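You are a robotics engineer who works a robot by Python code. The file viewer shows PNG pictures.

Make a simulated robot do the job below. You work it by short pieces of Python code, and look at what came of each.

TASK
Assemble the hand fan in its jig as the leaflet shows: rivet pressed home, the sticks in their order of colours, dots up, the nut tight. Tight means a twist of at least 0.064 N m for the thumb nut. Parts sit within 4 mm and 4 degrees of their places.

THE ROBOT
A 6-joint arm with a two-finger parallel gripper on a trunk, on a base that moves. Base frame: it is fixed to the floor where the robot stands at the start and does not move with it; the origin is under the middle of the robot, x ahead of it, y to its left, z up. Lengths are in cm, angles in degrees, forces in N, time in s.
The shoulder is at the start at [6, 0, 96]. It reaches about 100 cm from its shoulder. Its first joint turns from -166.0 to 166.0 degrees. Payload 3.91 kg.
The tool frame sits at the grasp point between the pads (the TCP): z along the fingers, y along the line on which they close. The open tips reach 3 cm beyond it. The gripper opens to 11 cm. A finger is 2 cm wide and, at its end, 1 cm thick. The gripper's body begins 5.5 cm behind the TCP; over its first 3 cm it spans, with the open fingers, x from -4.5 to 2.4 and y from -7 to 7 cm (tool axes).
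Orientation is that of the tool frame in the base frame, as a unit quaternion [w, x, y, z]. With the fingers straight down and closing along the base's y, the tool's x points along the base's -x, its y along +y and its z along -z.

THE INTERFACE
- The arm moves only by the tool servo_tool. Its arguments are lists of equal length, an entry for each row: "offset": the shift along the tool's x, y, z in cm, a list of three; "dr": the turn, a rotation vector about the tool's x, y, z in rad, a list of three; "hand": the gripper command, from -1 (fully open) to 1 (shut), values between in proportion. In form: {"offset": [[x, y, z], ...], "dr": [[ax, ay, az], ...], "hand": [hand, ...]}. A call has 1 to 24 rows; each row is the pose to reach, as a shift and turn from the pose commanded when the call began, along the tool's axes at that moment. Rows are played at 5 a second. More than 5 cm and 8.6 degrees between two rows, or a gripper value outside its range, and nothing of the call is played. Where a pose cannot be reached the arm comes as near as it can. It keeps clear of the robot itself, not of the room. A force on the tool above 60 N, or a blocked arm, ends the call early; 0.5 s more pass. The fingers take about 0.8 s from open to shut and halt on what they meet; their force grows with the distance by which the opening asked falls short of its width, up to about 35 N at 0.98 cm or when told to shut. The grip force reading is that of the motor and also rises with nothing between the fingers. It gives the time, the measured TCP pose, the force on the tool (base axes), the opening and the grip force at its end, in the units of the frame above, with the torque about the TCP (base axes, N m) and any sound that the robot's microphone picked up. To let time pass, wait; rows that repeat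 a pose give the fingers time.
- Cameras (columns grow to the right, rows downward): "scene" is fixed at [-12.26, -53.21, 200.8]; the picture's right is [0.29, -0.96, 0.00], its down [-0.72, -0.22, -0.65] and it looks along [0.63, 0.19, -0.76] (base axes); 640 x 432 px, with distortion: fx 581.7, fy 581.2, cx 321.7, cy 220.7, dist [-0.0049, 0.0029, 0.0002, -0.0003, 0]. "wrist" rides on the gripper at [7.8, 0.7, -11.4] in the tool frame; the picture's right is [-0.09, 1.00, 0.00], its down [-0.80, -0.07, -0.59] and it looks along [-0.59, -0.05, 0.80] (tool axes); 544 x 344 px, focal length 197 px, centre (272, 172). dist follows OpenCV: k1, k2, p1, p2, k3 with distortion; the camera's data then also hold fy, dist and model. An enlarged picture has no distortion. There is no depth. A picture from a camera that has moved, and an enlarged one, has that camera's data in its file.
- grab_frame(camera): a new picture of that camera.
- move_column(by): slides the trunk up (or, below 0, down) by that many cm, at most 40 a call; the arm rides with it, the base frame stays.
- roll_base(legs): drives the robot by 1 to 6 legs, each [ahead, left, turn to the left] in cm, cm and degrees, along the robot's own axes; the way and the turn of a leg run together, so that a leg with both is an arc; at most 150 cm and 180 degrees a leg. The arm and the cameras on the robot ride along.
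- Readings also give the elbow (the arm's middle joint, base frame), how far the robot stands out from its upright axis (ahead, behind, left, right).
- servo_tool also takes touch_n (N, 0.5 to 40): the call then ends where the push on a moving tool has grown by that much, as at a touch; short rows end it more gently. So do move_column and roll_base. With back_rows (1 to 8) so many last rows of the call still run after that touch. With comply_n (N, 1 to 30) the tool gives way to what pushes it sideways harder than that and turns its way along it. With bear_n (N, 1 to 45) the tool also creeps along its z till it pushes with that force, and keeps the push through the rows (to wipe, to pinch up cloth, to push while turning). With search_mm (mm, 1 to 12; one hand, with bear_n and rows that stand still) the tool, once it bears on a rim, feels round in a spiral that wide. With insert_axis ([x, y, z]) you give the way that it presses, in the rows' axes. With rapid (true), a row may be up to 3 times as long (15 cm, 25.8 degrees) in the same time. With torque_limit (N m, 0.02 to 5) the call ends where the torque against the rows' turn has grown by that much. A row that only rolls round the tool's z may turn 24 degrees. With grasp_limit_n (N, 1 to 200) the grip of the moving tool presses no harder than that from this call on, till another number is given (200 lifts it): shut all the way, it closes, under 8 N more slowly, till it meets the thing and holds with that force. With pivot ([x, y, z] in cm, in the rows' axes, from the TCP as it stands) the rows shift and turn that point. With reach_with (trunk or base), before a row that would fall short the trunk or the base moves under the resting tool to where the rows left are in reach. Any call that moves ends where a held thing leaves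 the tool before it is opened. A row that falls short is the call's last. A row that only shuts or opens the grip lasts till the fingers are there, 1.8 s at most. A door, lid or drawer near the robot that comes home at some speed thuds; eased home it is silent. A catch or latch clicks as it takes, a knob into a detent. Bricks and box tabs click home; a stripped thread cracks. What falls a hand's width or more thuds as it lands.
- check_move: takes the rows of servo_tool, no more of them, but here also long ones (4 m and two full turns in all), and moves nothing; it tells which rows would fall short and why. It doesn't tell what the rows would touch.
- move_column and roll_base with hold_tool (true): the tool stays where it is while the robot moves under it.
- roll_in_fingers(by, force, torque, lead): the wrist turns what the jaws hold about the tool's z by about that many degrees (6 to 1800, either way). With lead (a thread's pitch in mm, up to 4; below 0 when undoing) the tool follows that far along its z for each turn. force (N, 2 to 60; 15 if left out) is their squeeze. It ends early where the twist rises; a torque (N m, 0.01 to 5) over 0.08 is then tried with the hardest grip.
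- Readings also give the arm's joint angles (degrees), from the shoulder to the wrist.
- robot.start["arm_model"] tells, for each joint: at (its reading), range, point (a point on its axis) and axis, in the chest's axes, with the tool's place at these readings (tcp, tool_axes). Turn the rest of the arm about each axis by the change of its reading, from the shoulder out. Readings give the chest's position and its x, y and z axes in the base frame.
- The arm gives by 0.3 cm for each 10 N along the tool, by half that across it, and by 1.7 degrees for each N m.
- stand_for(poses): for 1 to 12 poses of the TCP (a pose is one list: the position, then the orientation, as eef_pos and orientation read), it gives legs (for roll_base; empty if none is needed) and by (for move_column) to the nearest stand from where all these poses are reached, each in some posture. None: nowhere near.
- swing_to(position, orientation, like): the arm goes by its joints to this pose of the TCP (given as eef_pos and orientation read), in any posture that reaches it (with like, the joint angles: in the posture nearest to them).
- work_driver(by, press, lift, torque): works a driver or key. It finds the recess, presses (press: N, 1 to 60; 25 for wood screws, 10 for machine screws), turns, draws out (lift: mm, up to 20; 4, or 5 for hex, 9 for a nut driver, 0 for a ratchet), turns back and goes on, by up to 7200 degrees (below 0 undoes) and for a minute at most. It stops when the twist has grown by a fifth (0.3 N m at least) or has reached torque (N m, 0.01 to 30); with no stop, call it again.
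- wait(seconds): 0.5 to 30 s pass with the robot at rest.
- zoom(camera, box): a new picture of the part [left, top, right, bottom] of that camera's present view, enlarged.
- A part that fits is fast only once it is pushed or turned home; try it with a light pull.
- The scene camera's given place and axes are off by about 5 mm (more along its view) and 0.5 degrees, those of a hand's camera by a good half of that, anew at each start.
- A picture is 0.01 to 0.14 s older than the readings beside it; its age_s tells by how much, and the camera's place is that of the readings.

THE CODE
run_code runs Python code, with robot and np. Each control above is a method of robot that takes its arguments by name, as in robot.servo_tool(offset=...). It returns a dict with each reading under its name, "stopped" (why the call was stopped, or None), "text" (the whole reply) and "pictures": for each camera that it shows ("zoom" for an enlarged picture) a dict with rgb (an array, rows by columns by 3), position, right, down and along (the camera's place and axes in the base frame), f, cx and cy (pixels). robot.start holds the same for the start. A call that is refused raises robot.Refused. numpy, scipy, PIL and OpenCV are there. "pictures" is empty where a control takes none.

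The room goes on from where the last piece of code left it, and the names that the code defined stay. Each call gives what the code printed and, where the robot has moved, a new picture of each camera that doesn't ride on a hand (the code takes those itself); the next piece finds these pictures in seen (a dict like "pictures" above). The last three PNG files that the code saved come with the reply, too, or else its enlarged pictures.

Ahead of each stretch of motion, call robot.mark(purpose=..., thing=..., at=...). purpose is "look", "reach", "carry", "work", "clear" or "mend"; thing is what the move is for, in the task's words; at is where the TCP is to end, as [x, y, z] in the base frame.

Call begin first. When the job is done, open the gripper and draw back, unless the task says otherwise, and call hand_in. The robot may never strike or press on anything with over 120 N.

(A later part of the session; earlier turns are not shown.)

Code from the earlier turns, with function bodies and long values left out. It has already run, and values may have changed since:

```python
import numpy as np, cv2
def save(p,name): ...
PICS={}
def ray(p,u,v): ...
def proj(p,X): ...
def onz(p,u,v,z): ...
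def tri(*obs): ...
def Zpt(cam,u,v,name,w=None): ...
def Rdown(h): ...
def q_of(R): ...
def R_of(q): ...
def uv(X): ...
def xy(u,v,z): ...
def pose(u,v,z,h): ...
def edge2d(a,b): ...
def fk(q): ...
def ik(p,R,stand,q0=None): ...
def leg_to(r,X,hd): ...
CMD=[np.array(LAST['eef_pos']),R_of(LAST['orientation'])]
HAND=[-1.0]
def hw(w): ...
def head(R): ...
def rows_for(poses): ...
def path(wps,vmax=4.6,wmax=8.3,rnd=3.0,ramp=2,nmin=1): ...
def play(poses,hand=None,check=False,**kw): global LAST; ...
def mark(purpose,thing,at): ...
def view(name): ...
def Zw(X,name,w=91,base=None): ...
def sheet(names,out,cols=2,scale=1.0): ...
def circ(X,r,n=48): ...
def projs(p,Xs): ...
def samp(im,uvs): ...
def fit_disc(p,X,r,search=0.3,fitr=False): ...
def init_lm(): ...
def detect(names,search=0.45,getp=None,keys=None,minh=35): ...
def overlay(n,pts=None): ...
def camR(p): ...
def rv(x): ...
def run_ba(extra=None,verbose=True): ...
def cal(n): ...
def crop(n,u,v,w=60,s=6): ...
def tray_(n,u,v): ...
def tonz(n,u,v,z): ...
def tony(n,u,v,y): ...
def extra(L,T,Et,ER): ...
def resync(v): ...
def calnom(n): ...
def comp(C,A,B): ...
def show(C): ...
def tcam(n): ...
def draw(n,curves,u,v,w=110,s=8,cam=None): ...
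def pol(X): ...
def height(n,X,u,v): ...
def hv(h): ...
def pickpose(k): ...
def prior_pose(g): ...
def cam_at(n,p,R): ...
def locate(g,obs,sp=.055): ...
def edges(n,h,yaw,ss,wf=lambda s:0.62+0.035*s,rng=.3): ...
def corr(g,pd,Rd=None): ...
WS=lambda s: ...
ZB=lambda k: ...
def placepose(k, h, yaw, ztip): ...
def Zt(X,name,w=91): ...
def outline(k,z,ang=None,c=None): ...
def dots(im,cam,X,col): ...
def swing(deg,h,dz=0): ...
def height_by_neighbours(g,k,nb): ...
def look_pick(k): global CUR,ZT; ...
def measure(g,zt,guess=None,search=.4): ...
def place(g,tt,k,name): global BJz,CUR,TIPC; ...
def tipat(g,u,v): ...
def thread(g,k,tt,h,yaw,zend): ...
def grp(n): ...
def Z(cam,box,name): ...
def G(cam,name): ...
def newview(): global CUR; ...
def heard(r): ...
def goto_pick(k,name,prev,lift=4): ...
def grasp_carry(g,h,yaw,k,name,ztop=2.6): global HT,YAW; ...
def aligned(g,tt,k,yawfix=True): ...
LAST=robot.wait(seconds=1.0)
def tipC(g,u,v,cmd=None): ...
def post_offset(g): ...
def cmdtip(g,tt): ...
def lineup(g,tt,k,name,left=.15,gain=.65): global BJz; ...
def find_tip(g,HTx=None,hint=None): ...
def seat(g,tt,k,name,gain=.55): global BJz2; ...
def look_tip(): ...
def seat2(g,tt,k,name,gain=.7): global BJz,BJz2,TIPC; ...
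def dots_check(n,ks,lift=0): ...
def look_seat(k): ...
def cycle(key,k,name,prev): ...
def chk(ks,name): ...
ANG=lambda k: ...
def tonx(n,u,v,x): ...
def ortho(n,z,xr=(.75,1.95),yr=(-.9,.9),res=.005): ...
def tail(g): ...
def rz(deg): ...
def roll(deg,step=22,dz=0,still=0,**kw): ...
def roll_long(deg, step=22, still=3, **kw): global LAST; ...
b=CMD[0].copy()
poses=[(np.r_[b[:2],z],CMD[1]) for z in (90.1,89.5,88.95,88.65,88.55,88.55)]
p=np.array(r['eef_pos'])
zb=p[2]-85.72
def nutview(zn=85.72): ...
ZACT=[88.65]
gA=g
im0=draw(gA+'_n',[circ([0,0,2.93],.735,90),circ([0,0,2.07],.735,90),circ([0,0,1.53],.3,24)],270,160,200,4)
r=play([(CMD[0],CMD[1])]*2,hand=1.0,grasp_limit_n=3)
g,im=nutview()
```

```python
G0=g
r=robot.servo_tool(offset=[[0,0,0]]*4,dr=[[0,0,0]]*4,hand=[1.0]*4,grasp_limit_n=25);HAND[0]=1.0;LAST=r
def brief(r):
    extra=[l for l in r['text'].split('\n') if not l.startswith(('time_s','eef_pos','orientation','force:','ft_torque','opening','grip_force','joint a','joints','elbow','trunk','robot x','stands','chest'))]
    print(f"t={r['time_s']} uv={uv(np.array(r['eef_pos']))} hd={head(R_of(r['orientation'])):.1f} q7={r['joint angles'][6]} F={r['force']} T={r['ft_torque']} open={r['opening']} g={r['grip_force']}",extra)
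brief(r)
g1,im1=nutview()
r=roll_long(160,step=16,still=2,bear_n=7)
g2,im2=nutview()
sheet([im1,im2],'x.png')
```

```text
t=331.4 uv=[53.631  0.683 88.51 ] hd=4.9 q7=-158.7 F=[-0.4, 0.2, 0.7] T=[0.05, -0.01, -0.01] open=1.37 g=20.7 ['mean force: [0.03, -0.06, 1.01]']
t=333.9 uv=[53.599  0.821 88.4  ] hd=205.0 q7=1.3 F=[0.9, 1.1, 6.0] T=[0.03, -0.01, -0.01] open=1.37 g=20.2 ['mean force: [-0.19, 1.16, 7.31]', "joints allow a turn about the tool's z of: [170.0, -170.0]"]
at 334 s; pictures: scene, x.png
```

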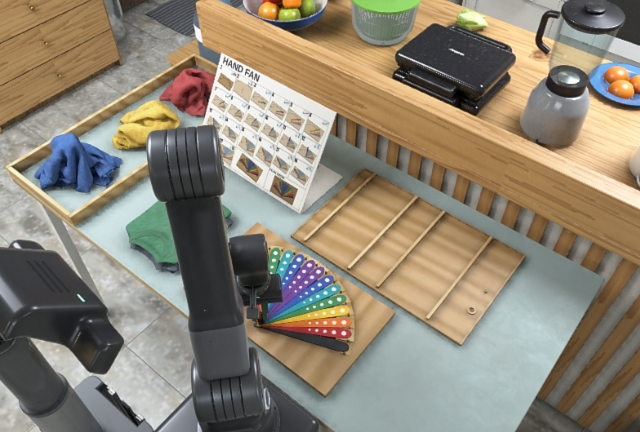

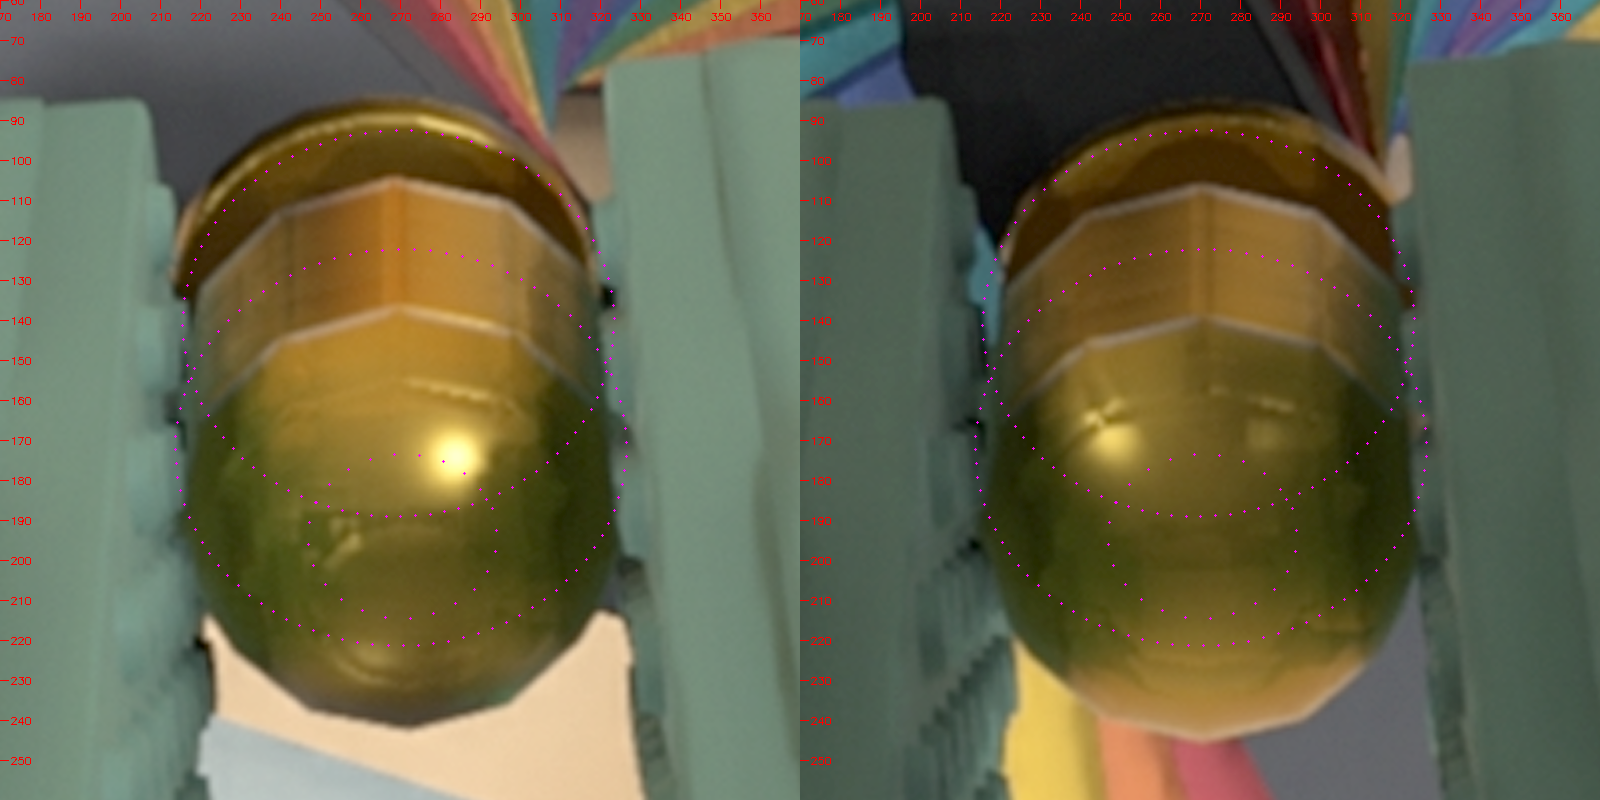

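```python
r=roll_long(160,step=20,still=1,bear_n=7)
g3,im3=nutview()
sheet([im1,im3],'x.png')
```

```text
t=336.0 uv=[53.69   0.835 88.35 ] hd=45.2 q7=160.9 F=[-0.9, -0.1, 6.7] T=[-0.04, 0.02, 0.02] open=1.37 g=20.0 ["joints allow a turn about the tool's z of: [10.0, -330.0]"]
at 336 s; pictures: scene, x.png
```

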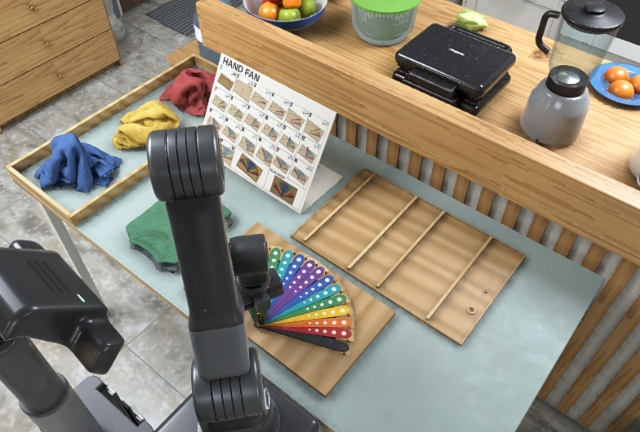

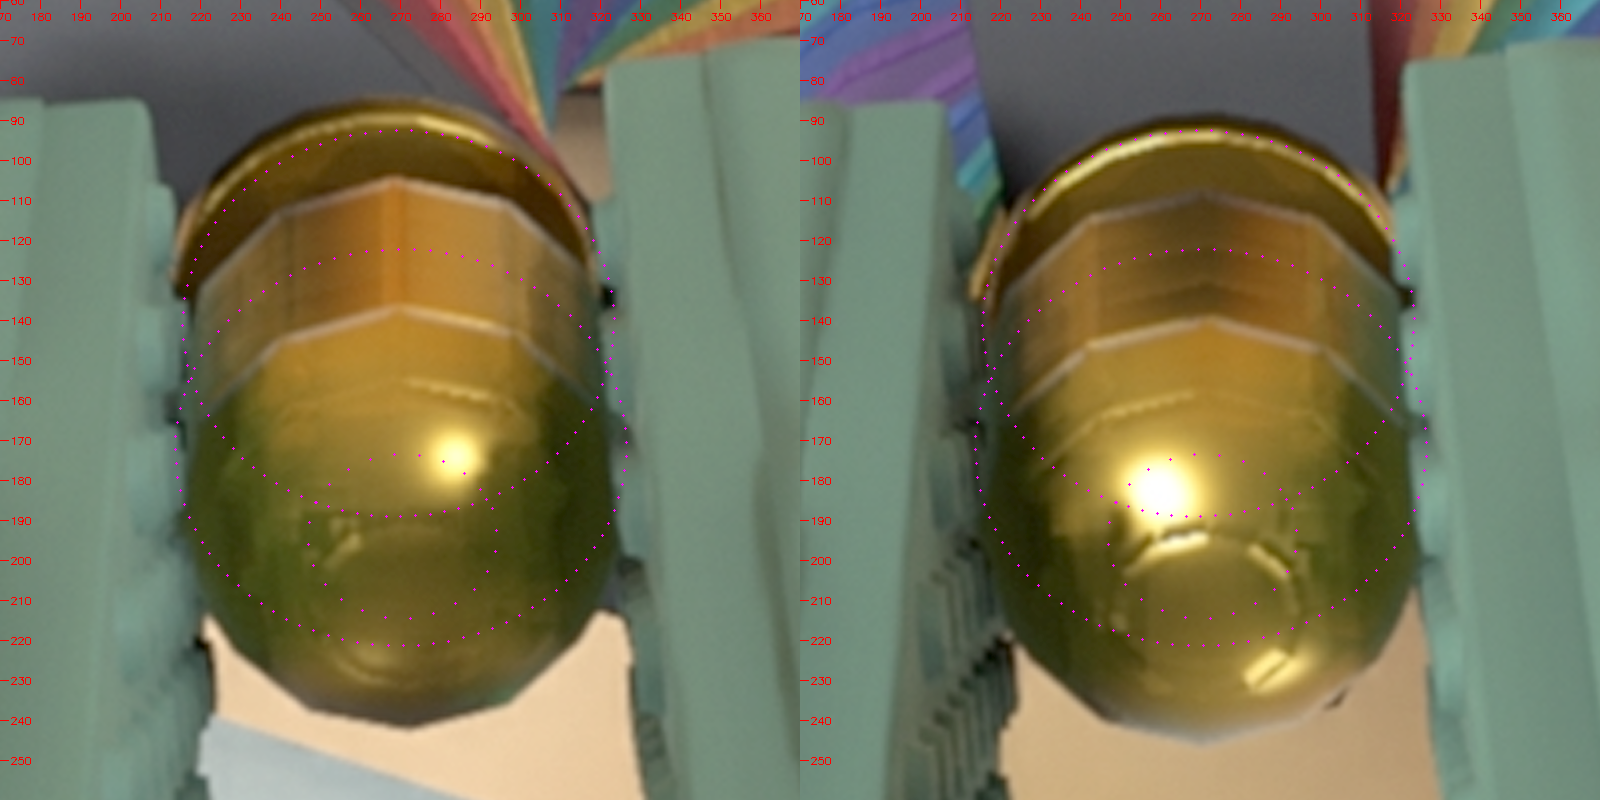

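```python
def rows(seq,**kw):
    """seq: list of (dz along tool, roll deg, hand)"""
    global LAST
    r=robot.servo_tool(offset=[[0,0,float(s[0])] for s in seq],dr=[[0,0,float(np.radians(s[1]))] for s in seq],hand=[float(s[2]) for s in seq],**kw)
    LAST=r;HAND[0]=float(seq[-1][2]);brief(r)
    h=head(R_of(r['orientation']));CMD[1]=Rdown(h);CMD[0]=np.r_[xy(53.61,0.81,0)[:2],r['eef_pos'][2]-0.05]
    return r
HO=hw(2.2)
r=rows([(-0.2,0,1),(-0.32,0,HO),(-0.32,0,HO),(-0.32,0,HO)]+[(-0.32,-a,HO) for a in np.linspace(160/7,160,7)])
r=rows([(0,-a,HO) for a in np.linspace(160/7,160,7)])
g4,im4=nutview()
im0=crop(PICS and [k for k in PICS if k.endswith('_n')][-6],270,160,200,4)
print([k for k in PICS if k.endswith('_n')][-8:])
sheet([im0,im4],'x.png')
```

```text
t=338.6 uv=[53.499  0.911 88.51 ] hd=205.2 q7=1.2 F=[0.0, 0.3, 0.5] T=[-0.03, -0.01, -0.02] open=2.17 g=0.0 []
t=340.6 uv=[53.634  0.76  88.56 ] hd=5.3 q7=-159.1 F=[0.1, -0.3, -0.3] T=[-0.01, 0.0, 0.0] open=2.17 g=0.1 []
['w123_n', 'w124_n', 'w125_n', 'w126_n', 'w127_n', 'w128_n', 'w129_n', 'w130_n']
at 341 s; pictures: scene, x.png
```

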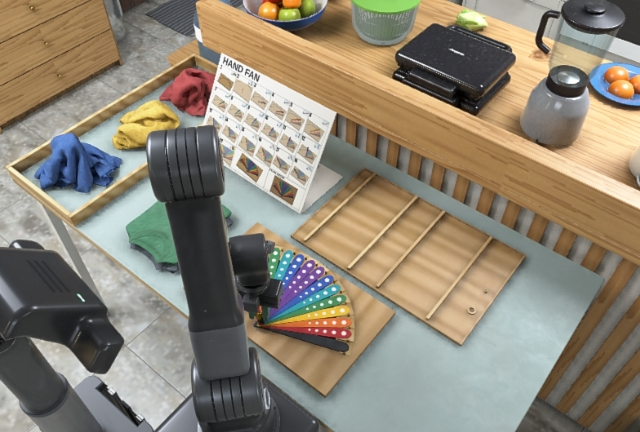

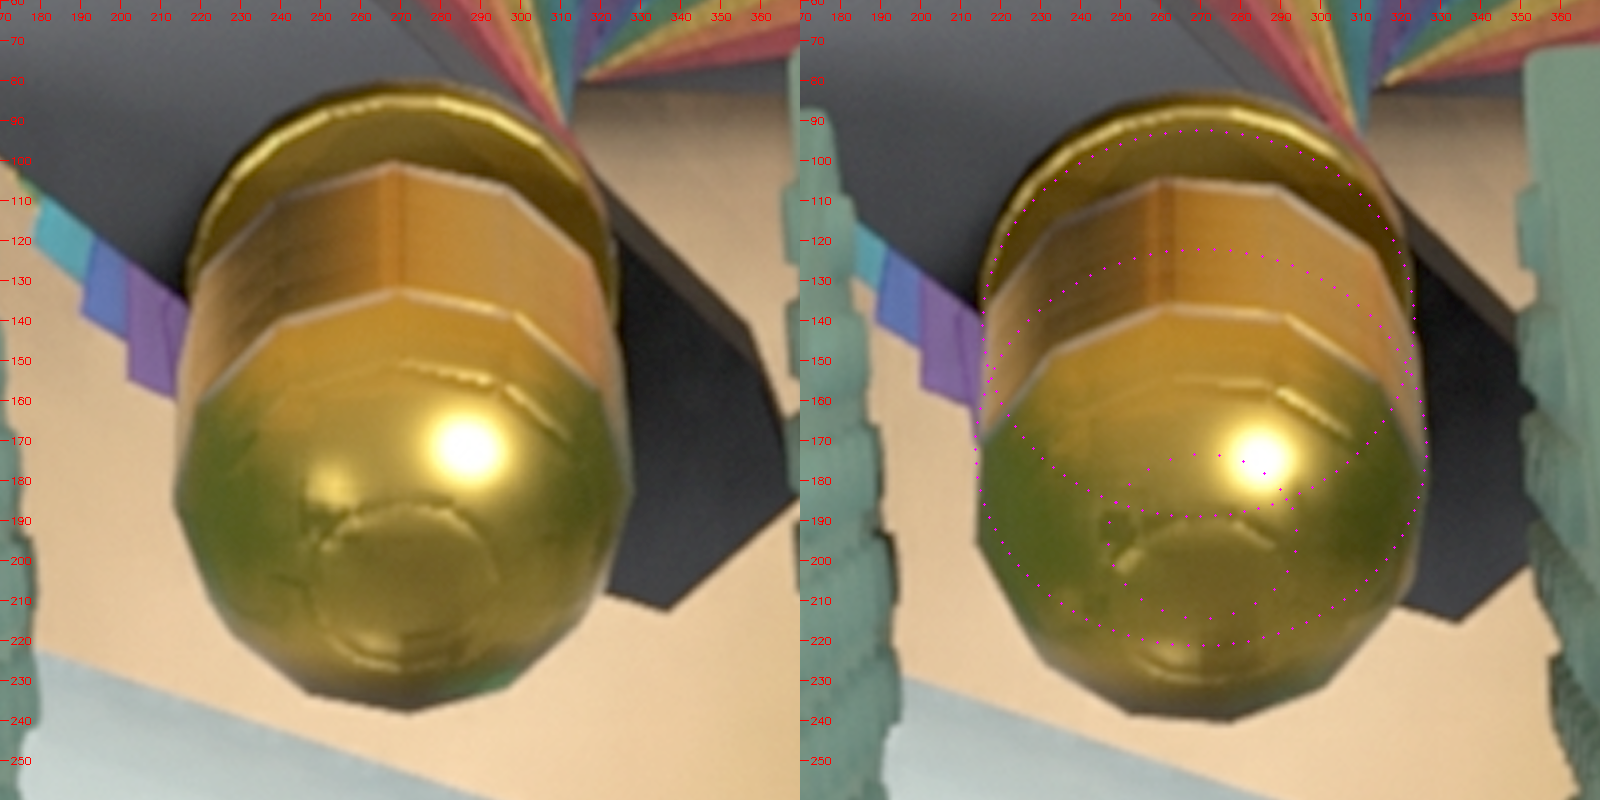

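```python
PB=np.array([49.537,-27.923]);RB=Rdown(351)
def resnap(tn=18):
    b=CMD[0].copy();h0=HAND[0]
    mark('mend','rivet',np.r_[PB,85.0])
    poses=path([(np.r_[b[:2],91.2],CMD[1]),(np.r_[PB,89.5],RB),(np.r_[PB,85.55],RB)],vmax=3.2,rnd=1.2)
    hs=[h0 if np.linalg.norm(p_[0][:2]-b[:2])<1.0 else 1.0 for p_ in poses]
    for p_ in poses:
        d=np.linalg.norm(p_[0][:2]-b[:2])
        assert d<0.25 or d>3.0 or p_[0][2]>90.4,(d,p_[0])
    r=play(poses+[poses[-1]],hand=hs+[1.0],grasp_limit_n=200)
    poses=[(np.r_[PB,z],RB) for z in np.arange(85.4,83.9,-0.15)]
    off,dr=rows_for(poses)
    r=robot.servo_tool(offset=off,dr=dr,hand=[1.0]*len(off),touch_n=tn)
    global LAST
    LAST=r;brief(r)
    CMD[0]=np.r_[PB,r['eef_pos'][2]-0.1] if r['stopped'] else poses[-1][0]
    return r
print(CMD[0],uv(CMD[0]))
b=CMD[0].copy()
poses=path([(np.r_[b[:2],91.2],CMD[1]),(np.r_[PB,89.5],RB),(np.r_[PB,85.55],RB)],vmax=3.2,rnd=1.2)
print([np.round(uv(p_[0]),1) for p_ in poses])
```

```text
[ 50.177 -18.894  88.51 ] [53.61  0.81 88.51]
[array([53.6,  0.8, 89.5]), array([53.9,  0. , 91. ]), array([54.7, -2.8, 90.5]), array([55.6, -5.6, 89.9]), array([56.3, -7.8, 88.5]), array([56.3, -7.8, 86.5]), array([56.3, -7.8, 85.6])]
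at 341 s; pictures: none, as the robot has not moved
```

```python
def resnap(tn=18):
    global LAST
    b=CMD[0].copy();h0=HAND[0];R0=CMD[1]
    mark('mend','rivet',np.r_[PB,85.0])
    up=[(np.r_[b[:2],b[2]+0.8],R0),(np.r_[b[:2],90.9],R0)]
    CMD[0]=up[-1][0].copy()
    rest=path([(np.r_[b[:2]+(PB-b[:2])*0.12,91.7],R0),(np.r_[PB,90.0],RB),(np.r_[PB,85.55],RB)],vmax=2.8,rnd=1.5,ramp=1)
    CMD[0]=b
    poses=up+rest
    hs=[h0 if np.linalg.norm(p_[0][:2]-b[:2])<1.0 else 1.0 for p_ in poses]
    r=play(poses+[poses[-1]],hand=hs+[1.0],grasp_limit_n=200)
    poses=[(np.r_[PB,z],RB) for z in np.arange(85.4,83.9,-0.15)]
    off,dr=rows_for(poses)
    r=robot.servo_tool(offset=off,dr=dr,hand=[1.0]*len(off),touch_n=tn)
    LAST=r;brief(r)
    CMD[0]=np.r_[PB,r['eef_pos'][2]-0.1] if r['stopped'] else poses[-1][0]
    return r
r=resnap()
g=newview()
Z('wrist',[120,60,420,260],'w_now')
```

```text
t=342.5 n=9 uv=[56.215 -7.757 85.47 ] hd=350.8 err=[-0.077  0.103 -0.08 ] rot=[ 0.018  0.228 -0.175] F=[0.3, -0.8, -0.5] T=[-0.02, 0.01, -0.02] open=0.0 g=27.3 cz=103.03 []
t=344.7 uv=[56.427 -7.888 85.12 ] hd=350.8 q7=-164.3 F=[1.2, 1.0, 2.6] T=[0.01, -0.02, 0.0] open=0.0 g=26.7 ['heard: snap', "stopped in row 9: the force on the tool changed by as much as was asked; the commanded pose now lies on the row's line, as far along as the tool got"]
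at 345 s; pictures: scene, 678_zoom.png
```

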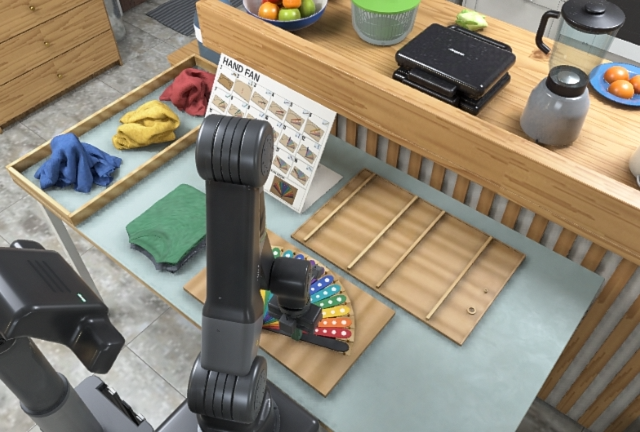

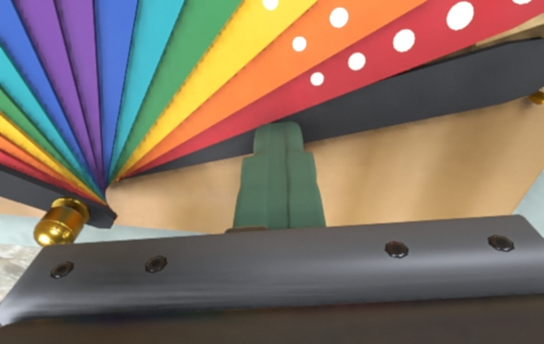

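```python
def to_nut(z=88.55,u=53.61,v=0.81,h1=275,ho=2.2):
    b=CMD[0].copy()
    mark('reach','thumb nut',xy(u,v,z))
    R1=Rdown(345);R2=Rdown(h1+5);R3=Rdown(h1)
    poses=path([(np.r_[b[:2],90.6],R1),(xy(u,v,91.2),R2),(xy(u,v,90.5),R3)],vmax=3.0,rnd=2.0)
    hs=[1.0 if p_[0][2]<87.5 else hw(ho) for p_ in poses]
    dn=[(xy(u,v,zz),R3) for zz in (90.1,89.5,z+0.4,z+0.1,z,z)]
    r=play(poses+dn,hand=hs+[hw(ho)]*len(dn))
    return r
r=to_nut(ho=2.4)
gA,imA=nutview()
mark('work','thumb nut',CMD[0])
r=roll_long(-85,step=20,still=2)
gB,imB=nutview()
sheet([imA,imB],'x.png')
```

```text
t=348.6 n=18 uv=[53.645  0.786 88.48 ] hd=274.9 err=[ 0.023 -0.036 -0.07 ] rot=[-0.338  0.31  -0.056] F=[1.1, 0.3, -0.5] T=[-0.05, 0.0, 0.01] open=2.38 g=0.1 cz=103.02 []
t=350.4 uv=[53.76   0.766 88.56 ] hd=0.0 q7=-152.9 F=[-0.3, 0.7, 0.5] T=[0.02, 0.0, -0.02] open=2.38 g=0.0 ['mean force: [0.14, -0.11, 0.05]', "joints allow a turn about the tool's z of: [320.0, -20.0]"]
at 350 s; pictures: scene, x.png
```

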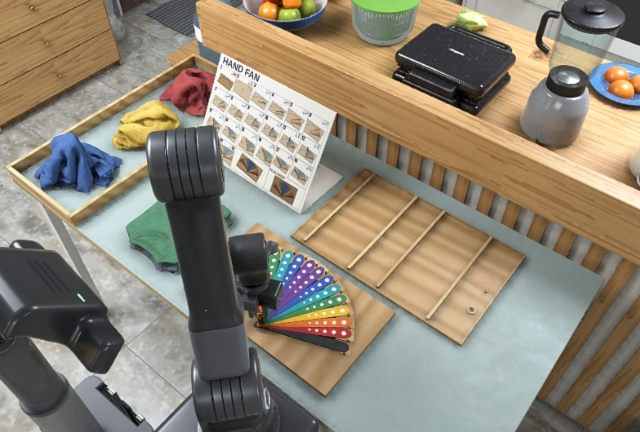

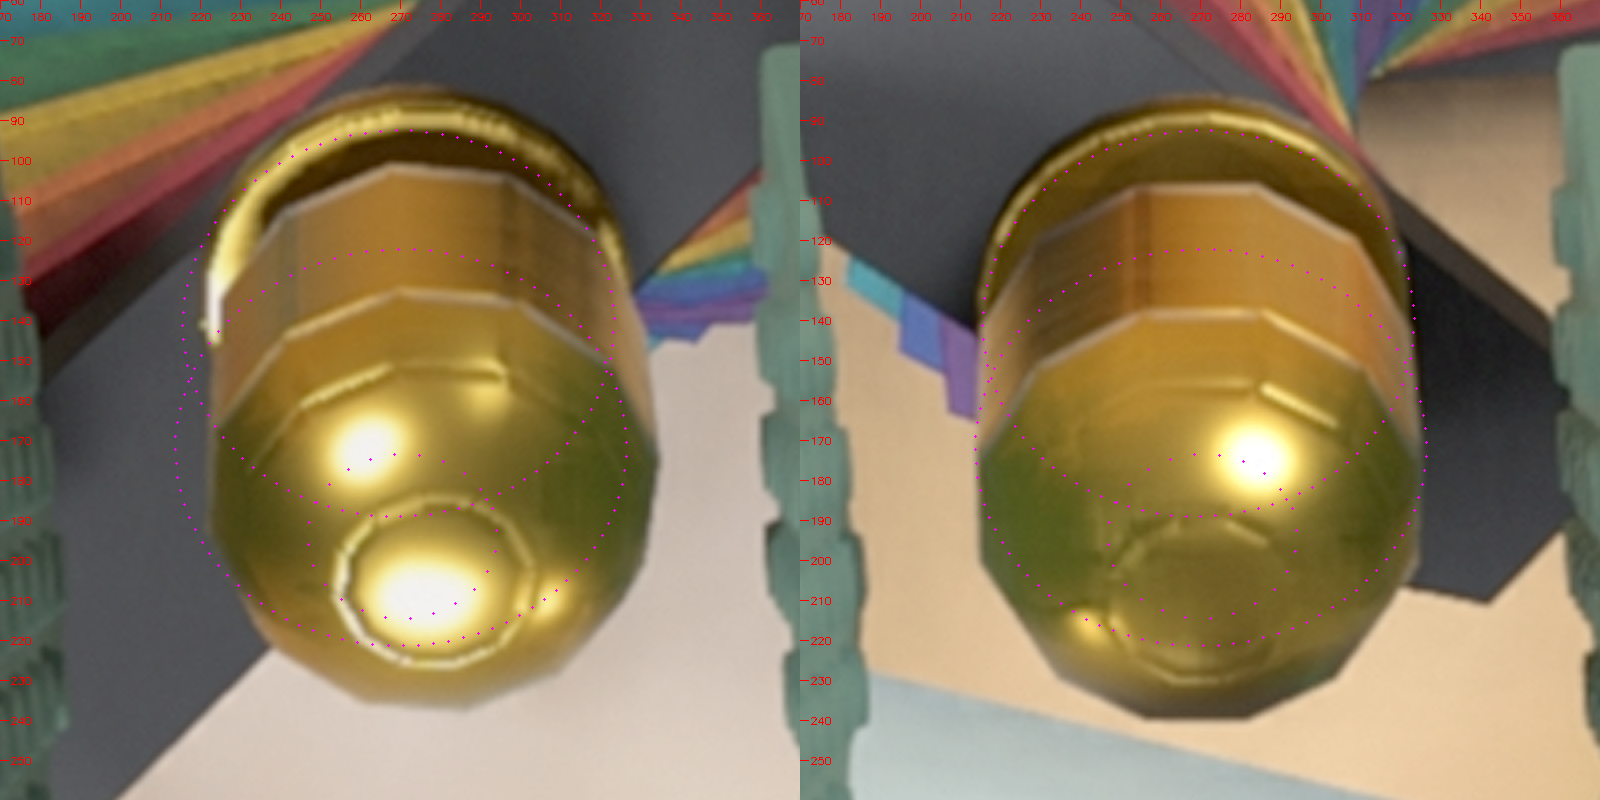

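```python
def shift_px(a,b,box=(225,95,320,165)):
    A=cv2.cvtColor(np.asarray(PICS[a+'_n']['rgb']).astype(np.uint8),cv2.COLOR_RGB2GRAY).astype(np.float32)
    B=cv2.cvtColor(np.asarray(PICS[b+'_n']['rgb']).astype(np.uint8),cv2.COLOR_RGB2GRAY).astype(np.float32)
    A=cv2.GaussianBlur(A,(0,0),1.2);B=cv2.GaussianBlur(B,(0,0),1.2)
    T=A[box[1]:box[3],box[0]:box[2]]
    M=cv2.matchTemplate(B[box[1]-20:box[3]+20,box[0]-20:box[2]+20],T,cv2.TM_CCOEFF_NORMED)
    j,i=np.unravel_index(M.argmax(),M.shape)
    sp=lambda a,b,c:(a-c)/(2*(a-2*b+c))
    return np.round([i-20+sp(M[j,i-1],M[j,i],M[j,i+1]),j-20+sp(M[j-1,i],M[j,i],M[j+1,i]),M.max()],2)
def nudge(dx,dy,dz=0,n=3):
    global LAST
    r=robot.servo_tool(offset=[[dx,dy,dz]]*n,dr=[[0,0,0]]*n,hand=[HAND[0]]*n);LAST=r;brief(r)
    CMD[0]=CMD[0]+CMD[1]@np.array([dx,dy,dz]);return r
gB2,_=nutview();print('still',shift_px(gB,gB2))
nudge(-0.055,-0.005)
gC,imC=nutview();print(shift_px(gB,gC))
sheet([imB,imC],'x.png')
```

```text
still [-0.    0.01  1.  ]
t=351.1 uv=[53.688  0.867 88.4  ] hd=359.9 q7=-152.7 F=[-0.4, -0.2, -0.1] T=[-0.02, 0.0, -0.01] open=2.38 g=0.1 ['mean force: [-0.19, -0.02, 0.23]']
[ 0.34 -3.91  0.99]
at 351 s; pictures: scene, x.png
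```

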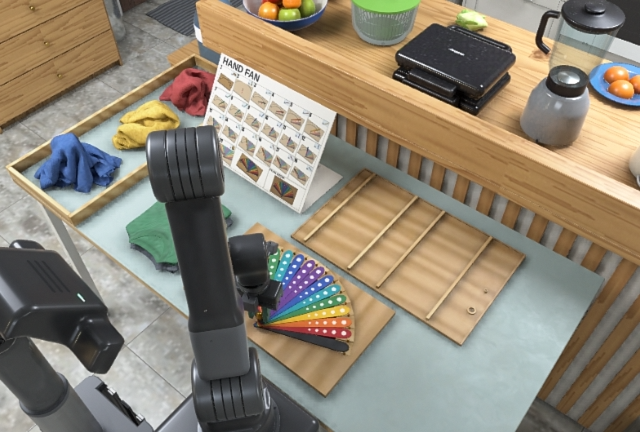

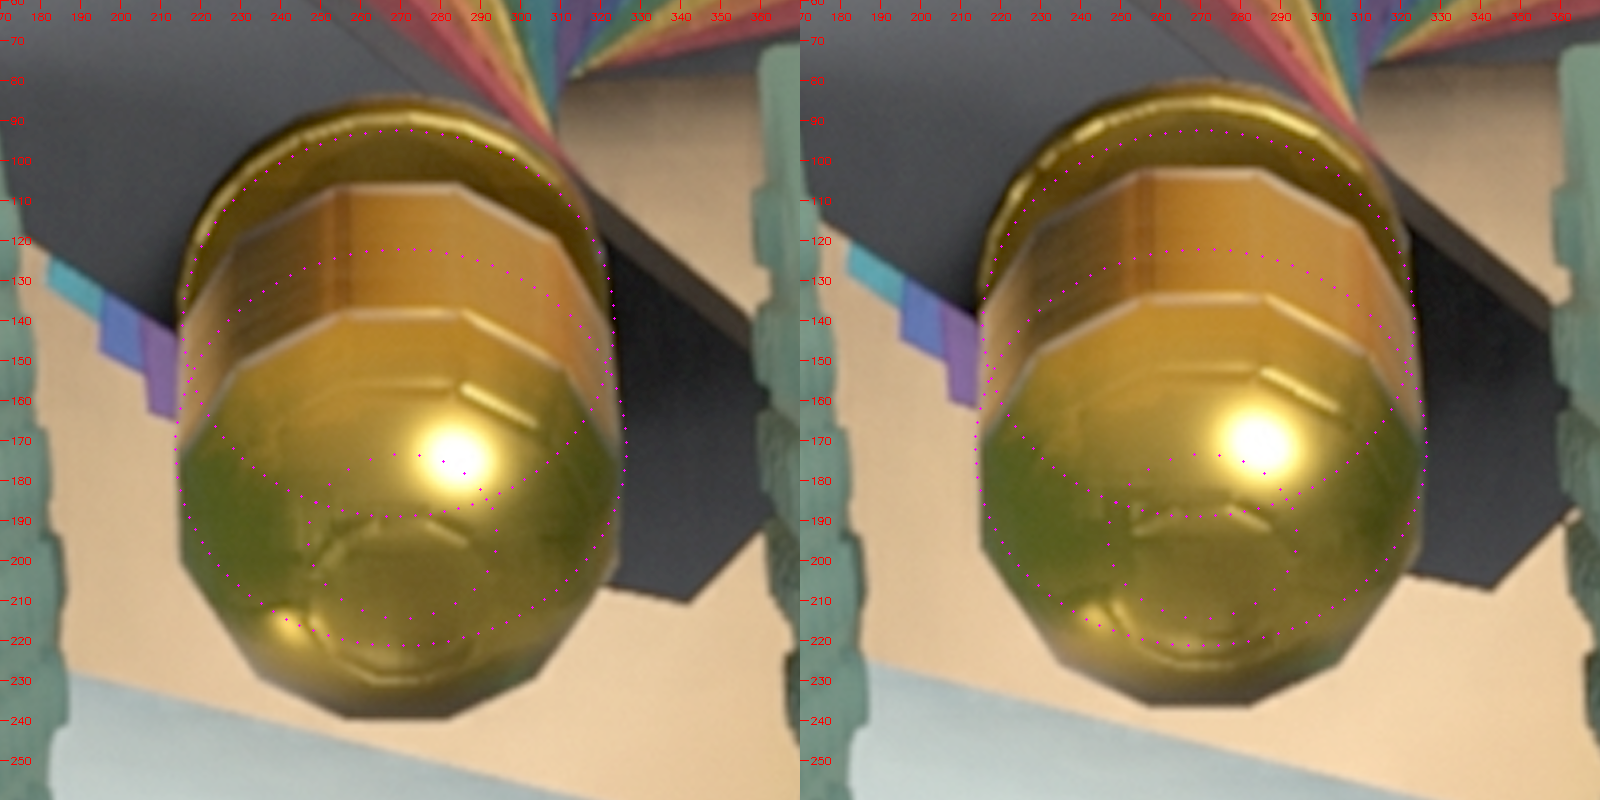

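```python
def grip_rows(ws,dy=0.0,**kw):
    global LAST
    r=robot.servo_tool(offset=[[0,dy,0]]*len(ws),dr=[[0,0,0]]*len(ws),hand=[hw(w) for w in ws],**kw);LAST=r;HAND[0]=hw(ws[-1]);brief(r)
    CMD[0]=CMD[0]+CMD[1]@np.array([0,dy,0]);return r
r=grip_rows([1.72,1.72,1.39,1.39,1.39,1.39],dy=-0.008,grasp_limit_n=200)
gD,imD=nutview();print(shift_px(gC,gD))
sheet([imC,imD],'x.png')
```

```text
t=352.9 uv=[53.714  0.856 88.39 ] hd=359.9 q7=-154.2 F=[0.5, 0.4, -0.3] T=[0.0, -0.01, 0.01] open=1.44 g=2.0 ['mean force: [0.5, -0.01, 0.08]', 'heard: pop']
[-1.7   0.69  0.88]
at 353 s; pictures: scene, x.png
```

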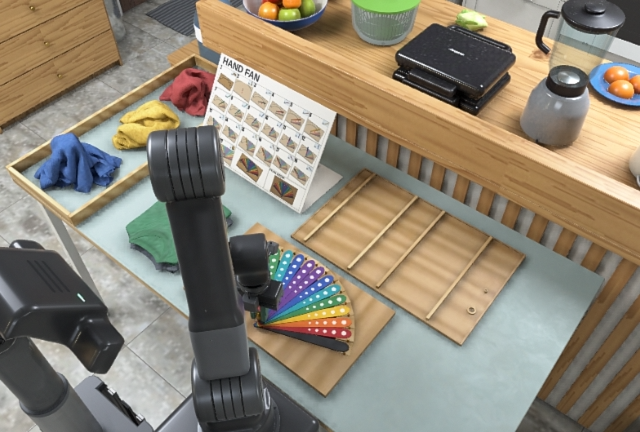

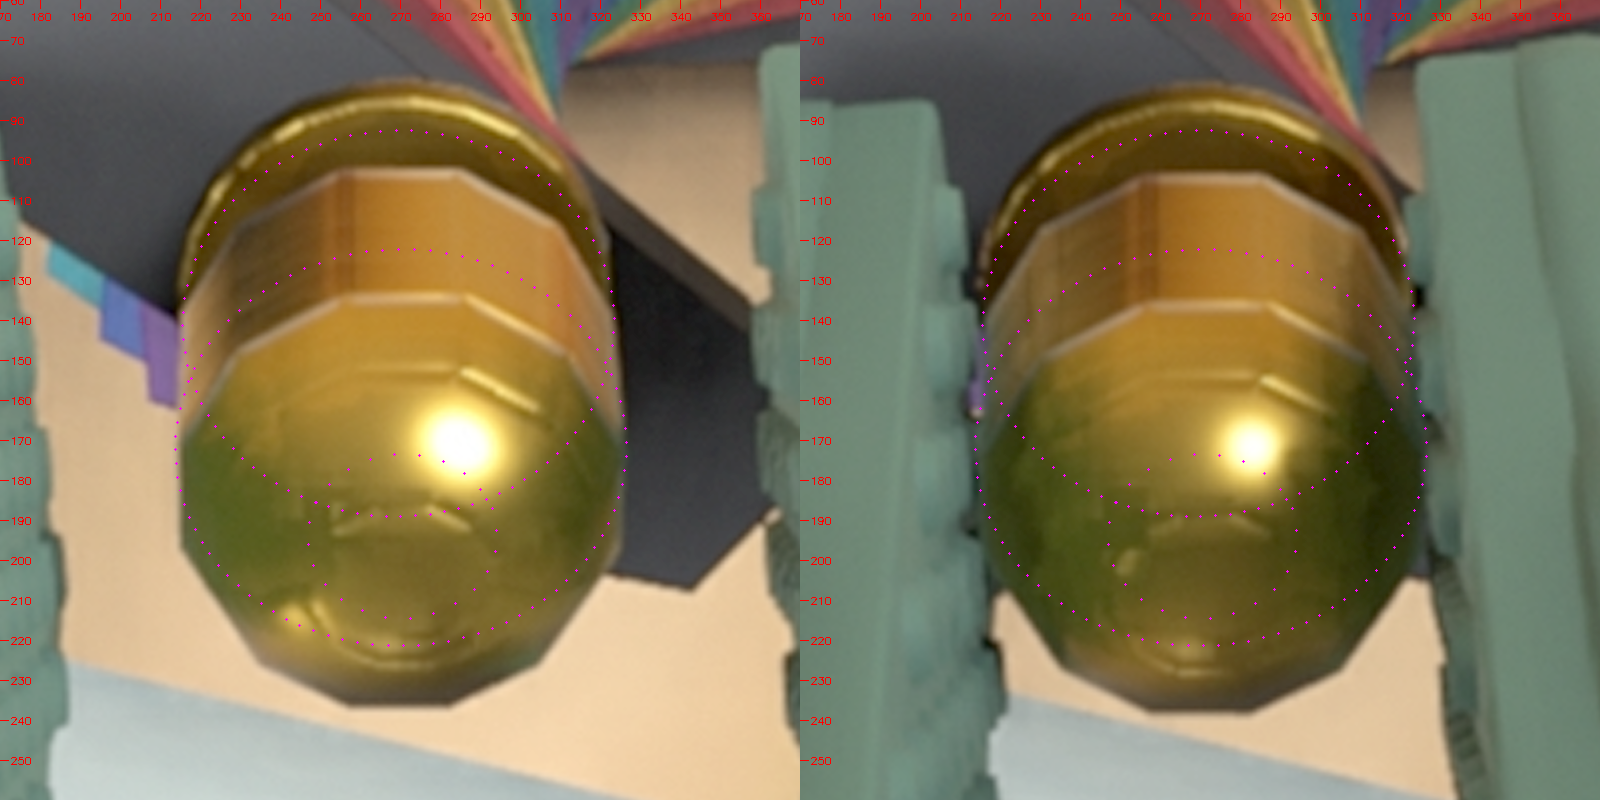

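```python
r=rows([(0,0,1)]*3,grasp_limit_n=200)
r=roll_long(8,step=8,still=6,bear_n=14)
g1,im1=nutview()
r=roll_long(160,step=16,still=0,bear_n=14)
g2,im2=nutview()
r=roll_long(150,step=16,still=1,bear_n=14)
g3,im3=nutview()
sheet([im1,im3],'x.png')
```

```text
t=354.1 uv=[53.654  0.843 88.44 ] hd=359.9 q7=-154.1 F=[-0.1, 0.4, 0.6] T=[-0.06, 0.01, 0.0] open=1.35 g=35.3 ['mean force: [0.16, -0.17, -0.01]']
t=355.7 uv=[53.604  0.834 88.44 ] hd=351.9 q7=-145.6 F=[-0.1, 0.3, 14.2] T=[-0.04, 0.02, -0.02] open=1.35 g=35.0 ['mean force: [-0.54, -0.08, 13.66]', "joints allow a turn about the tool's z of: [320.0, -20.0]"]
t=358.3 uv=[53.562  0.86  88.4  ] hd=191.9 q7=15.3 F=[0.6, -1.6, 12.5] T=[-0.04, -0.03, 0.03] open=1.35 g=35.3 ["joints allow a turn about the tool's z of: [160.0, -180.0]"]
t=360.8 uv=[53.571  0.81  88.47 ] hd=41.8 q7=164.2 F=[0.4, 0.9, 12.8] T=[0.03, 0.01, -0.02] open=1.35 g=35.1 ["joints allow a turn about the tool's z of: [10.0, -330.0]"]
at 361 s; pictures: scene, x.png
```

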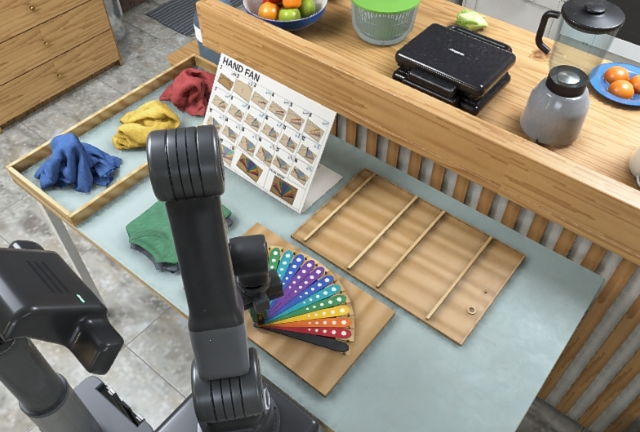

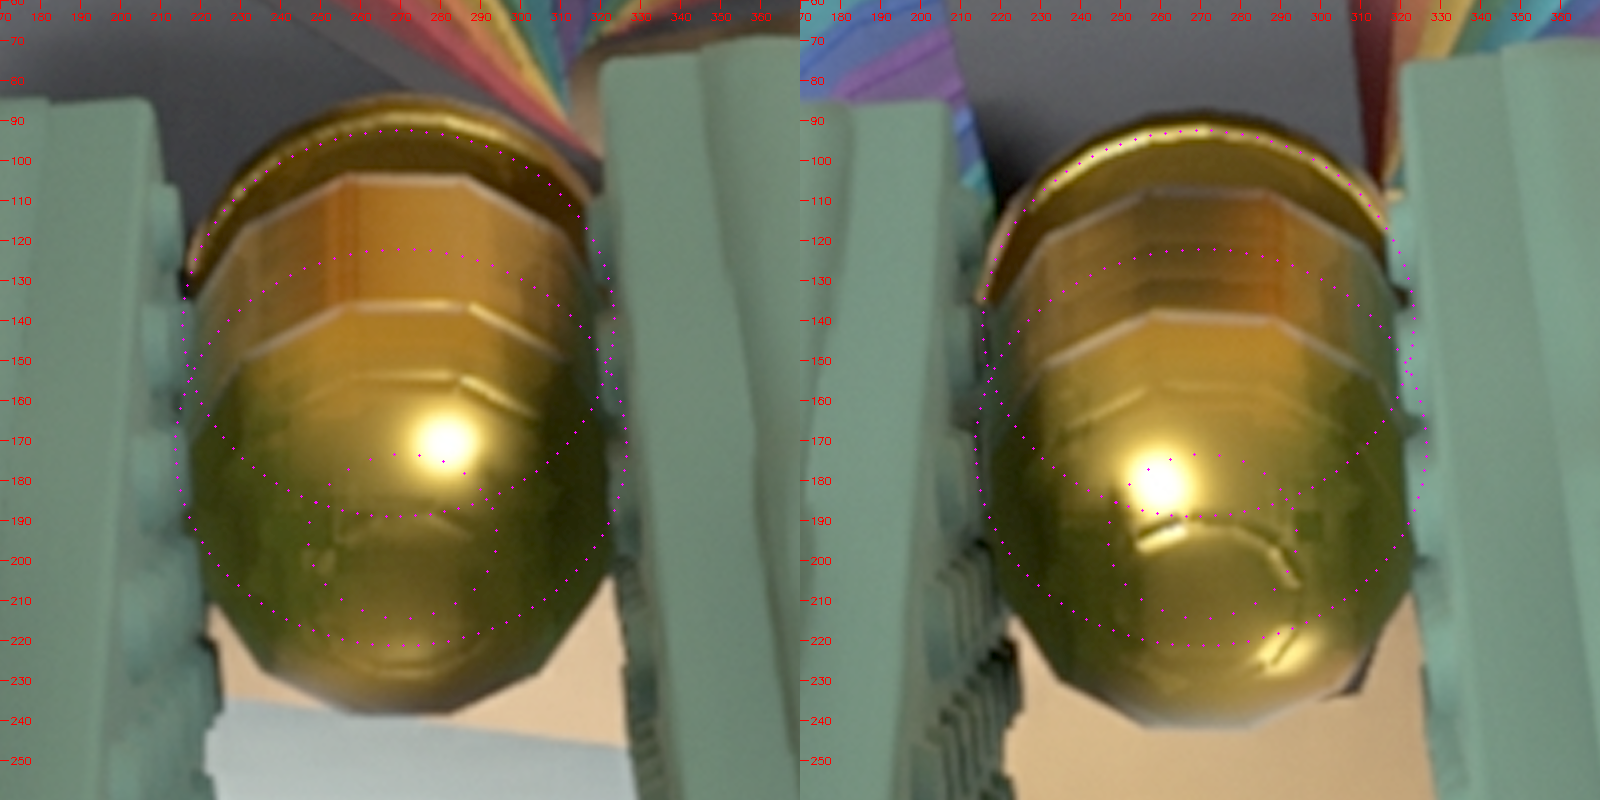

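```python
mark('mend','thumb nut',CMD[0])
tot=0
for i in range(8):
    r=roll_long(-40,step=10,still=0,bear_n=12);tot+=40
    if heard(r) or r['stopped']: break
    if head(R_of(r['orientation']))>330: break
print(tot)
g4,im4=nutview()
sheet([im3,im4],'x.png')
```

```text
t=362.2 uv=[53.539  0.808 88.47 ] hd=81.8 q7=124.9 F=[-0.5, 0.5, 12.9] T=[0.01, -0.01, 0.03] open=1.36 g=35.4 ["joints allow a turn about the tool's z of: [50.0, -290.0]"]
t=363.4 uv=[53.509  0.829 88.48 ] hd=121.4 q7=85.9 F=[-0.1, 0.2, 10.4] T=[-0.01, 0.05, -0.01] open=1.36 g=35.6 ["joints allow a turn about the tool's z of: [90.0, -250.0]"]
t=364.6 uv=[53.528  0.836 88.48 ] hd=161.4 q7=45.9 F=[0.4, 0.1, 9.8] T=[-0.04, -0.03, -0.02] open=1.36 g=34.9 ["joints allow a turn about the tool's z of: [130.0, -210.0]"]
t=365.8 uv=[53.522  0.823 88.48 ] hd=201.3 q7=5.1 F=[0.6, -0.5, 13.4] T=[-0.04, -0.01, 0.01] open=1.36 g=34.8 ["joints allow a turn about the tool's z of: [170.0, -170.0]"]
t=367.0 uv=[53.543  0.799 88.49 ] hd=241.6 q7=-35.0 F=[0.1, 0.9, 9.9] T=[0.06, 0.0, -0.05] open=1.36 g=35.0 ["joints allow a turn about the tool's z of: [210.0, -130.0]"]
t=368.2 uv=[53.547  0.844 88.48 ] hd=281.4 q7=-74.5 F=[0.6, -0.8, 9.4] T=[-0.03, -0.05, -0.02] open=1.36 g=35.1 ["joints allow a turn about the tool's z of: [250.0, -90.0]"]
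t=369.4 uv=[53.548  0.812 88.48 ] hd=321.6 q7=-114.7 F=[-0.3, 0.5, 13.0] T=[0.05, 0.01, -0.03] open=1.36 g=34.8 ["joints allow a turn about the tool's z of: [290.0, -50.0]"]
t=370.6 uv=[53.53   0.805 88.48 ] hd=1.5 q7=-154.6 F=[0.2, -0.6, 11.7] T=[-0.05, -0.02, -0.01] open=1.36 g=35.4 ["joints allow a turn about the tool's z of: [330.0, -10.0]"]
320
at 371 s; pictures: scene, x.png
```

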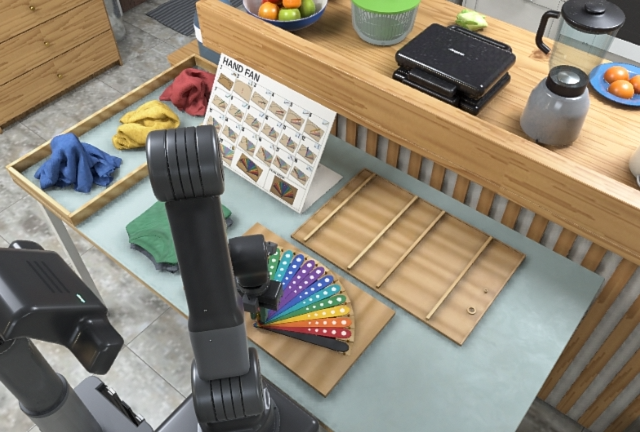

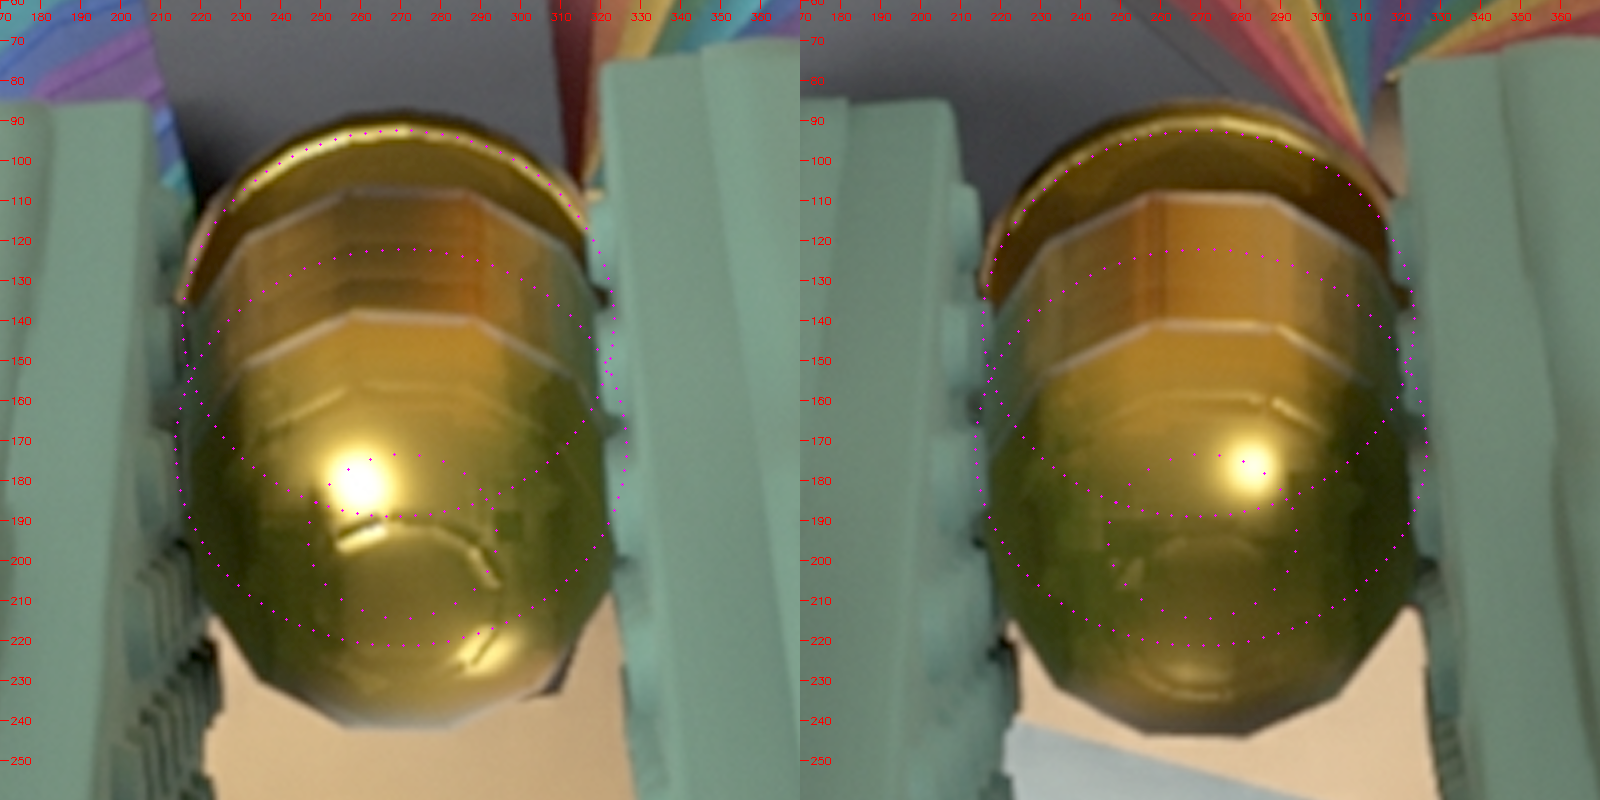

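```python
mark('work','thumb nut',CMD[0])
STR=[]
def fwd(bear=9,a=(160,158),**kw):
    out=[]
    for x in a:
        r=roll_long(x,step=20,still=0,bear_n=bear,**kw)
        g,_=nutview();out.append(g);STR.append((g,head(R_of(r['orientation'])),r['eef_pos'][2]))
        if r['stopped'] or heard(r): return out,r
    return out,r
def back(zt=88.55,deg=318,close=True):
    F=LAST['force'][2];z=LAST['eef_pos'][2]
    d1=0.025*F;d=0.03*F+max(0,zt-z)
    HO=hw(2.1);h=deg/2;n=int(np.ceil(h/23))
    r=rows([(-d1,0,1),(-d1,0,HO),(-d,0,HO),(-d,0,HO)]+[(-d,-a,HO) for a in np.linspace(h/n,h,n)])
    r=rows([(0,-a,HO) for a in np.linspace(h/n,h,n)]+([(0,-h,HO),(0,-h,1.0)] if close else []))
    return r
def strips(gs,out='x.png',cols=4):
    sheet([crop(g+'_n',270,120,130,3) for g in gs],out,cols=cols)
o1,r=fwd();back()
o2,r=fwd();back()
o3,r=fwd()
strips([g1,g2,g3,g4]+o1+o2+o3)
```

```text
t=372.8 uv=[53.513  0.82  88.45 ] hd=202.0 q7=5.5 F=[0.0, -0.6, 9.5] T=[-0.06, -0.04, 0.01] open=1.36 g=35.1 ["joints allow a turn about the tool's z of: [170.0, -170.0]"]
t=374.9 uv=[53.547  0.844 88.42 ] hd=43.7 q7=163.3 F=[-0.2, -0.1, 8.6] T=[-0.03, 0.03, 0.06] open=1.36 g=35.2 ["joints allow a turn about the tool's z of: [10.0, -330.0]"]
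t=377.9 uv=[53.517  0.864 88.44 ] hd=203.0 q7=4.0 F=[-0.8, 0.4, -0.8] T=[0.02, 0.02, 0.02] open=2.16 g=0.0 []
t=380.3 uv=[53.558  0.87  88.46 ] hd=1.7 q7=-154.6 F=[1.2, -0.7, 1.1] T=[-0.06, -0.06, -0.02] open=1.33 g=35.6 ['mean force: [0.1, -0.01, 0.27]']
t=382.4 uv=[53.513  0.874 88.39 ] hd=201.6 q7=4.7 F=[-1.1, 0.5, 7.2] T=[0.0, 0.02, 0.04] open=1.33 g=35.4 ["joints allow a turn about the tool's z of: [170.0, -170.0]"]
t=384.5 uv=[53.618  0.689 88.26 ] hd=43.6 q7=161.9 F=[0.1, 1.1, 7.0] T=[0.06, -0.03, 0.01] open=1.33 g=35.3 ["joints allow a turn about the tool's z of: [10.0, -330.0]"]
t=387.5 uv=[53.546  0.736 88.61 ] hd=202.8 q7=4.1 F=[0.2, -0.5, 0.0] T=[-0.01, -0.01, 0.0] open=2.14 g=0.1 []
t=390.0 uv=[53.511  0.744 88.58 ] hd=1.8 q7=-154.8 F=[0.1, 0.4, 0.7] T=[-0.04, 0.04, 0.01] open=1.37 g=34.4 ['mean force: [-0.23, 0.05, 0.43]']
t=392.2 uv=[53.596  0.745 88.43 ] hd=201.9 q7=4.6 F=[-0.3, 1.5, 6.9] T=[0.13, -0.03, 0.0] open=1.37 g=35.1 ["joints allow a turn about the tool's z of: [170.0, -170.0]"]
t=394.3 uv=[53.606  0.749 88.39 ] hd=43.7 q7=162.1 F=[-1.0, -1.1, 7.4] T=[-0.06, 0.04, 0.02] open=1.37 g=34.6 ["joints allow a turn about the tool's z of: [10.0, -330.0]"]
at 394 s; pictures: scene, x.png
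```

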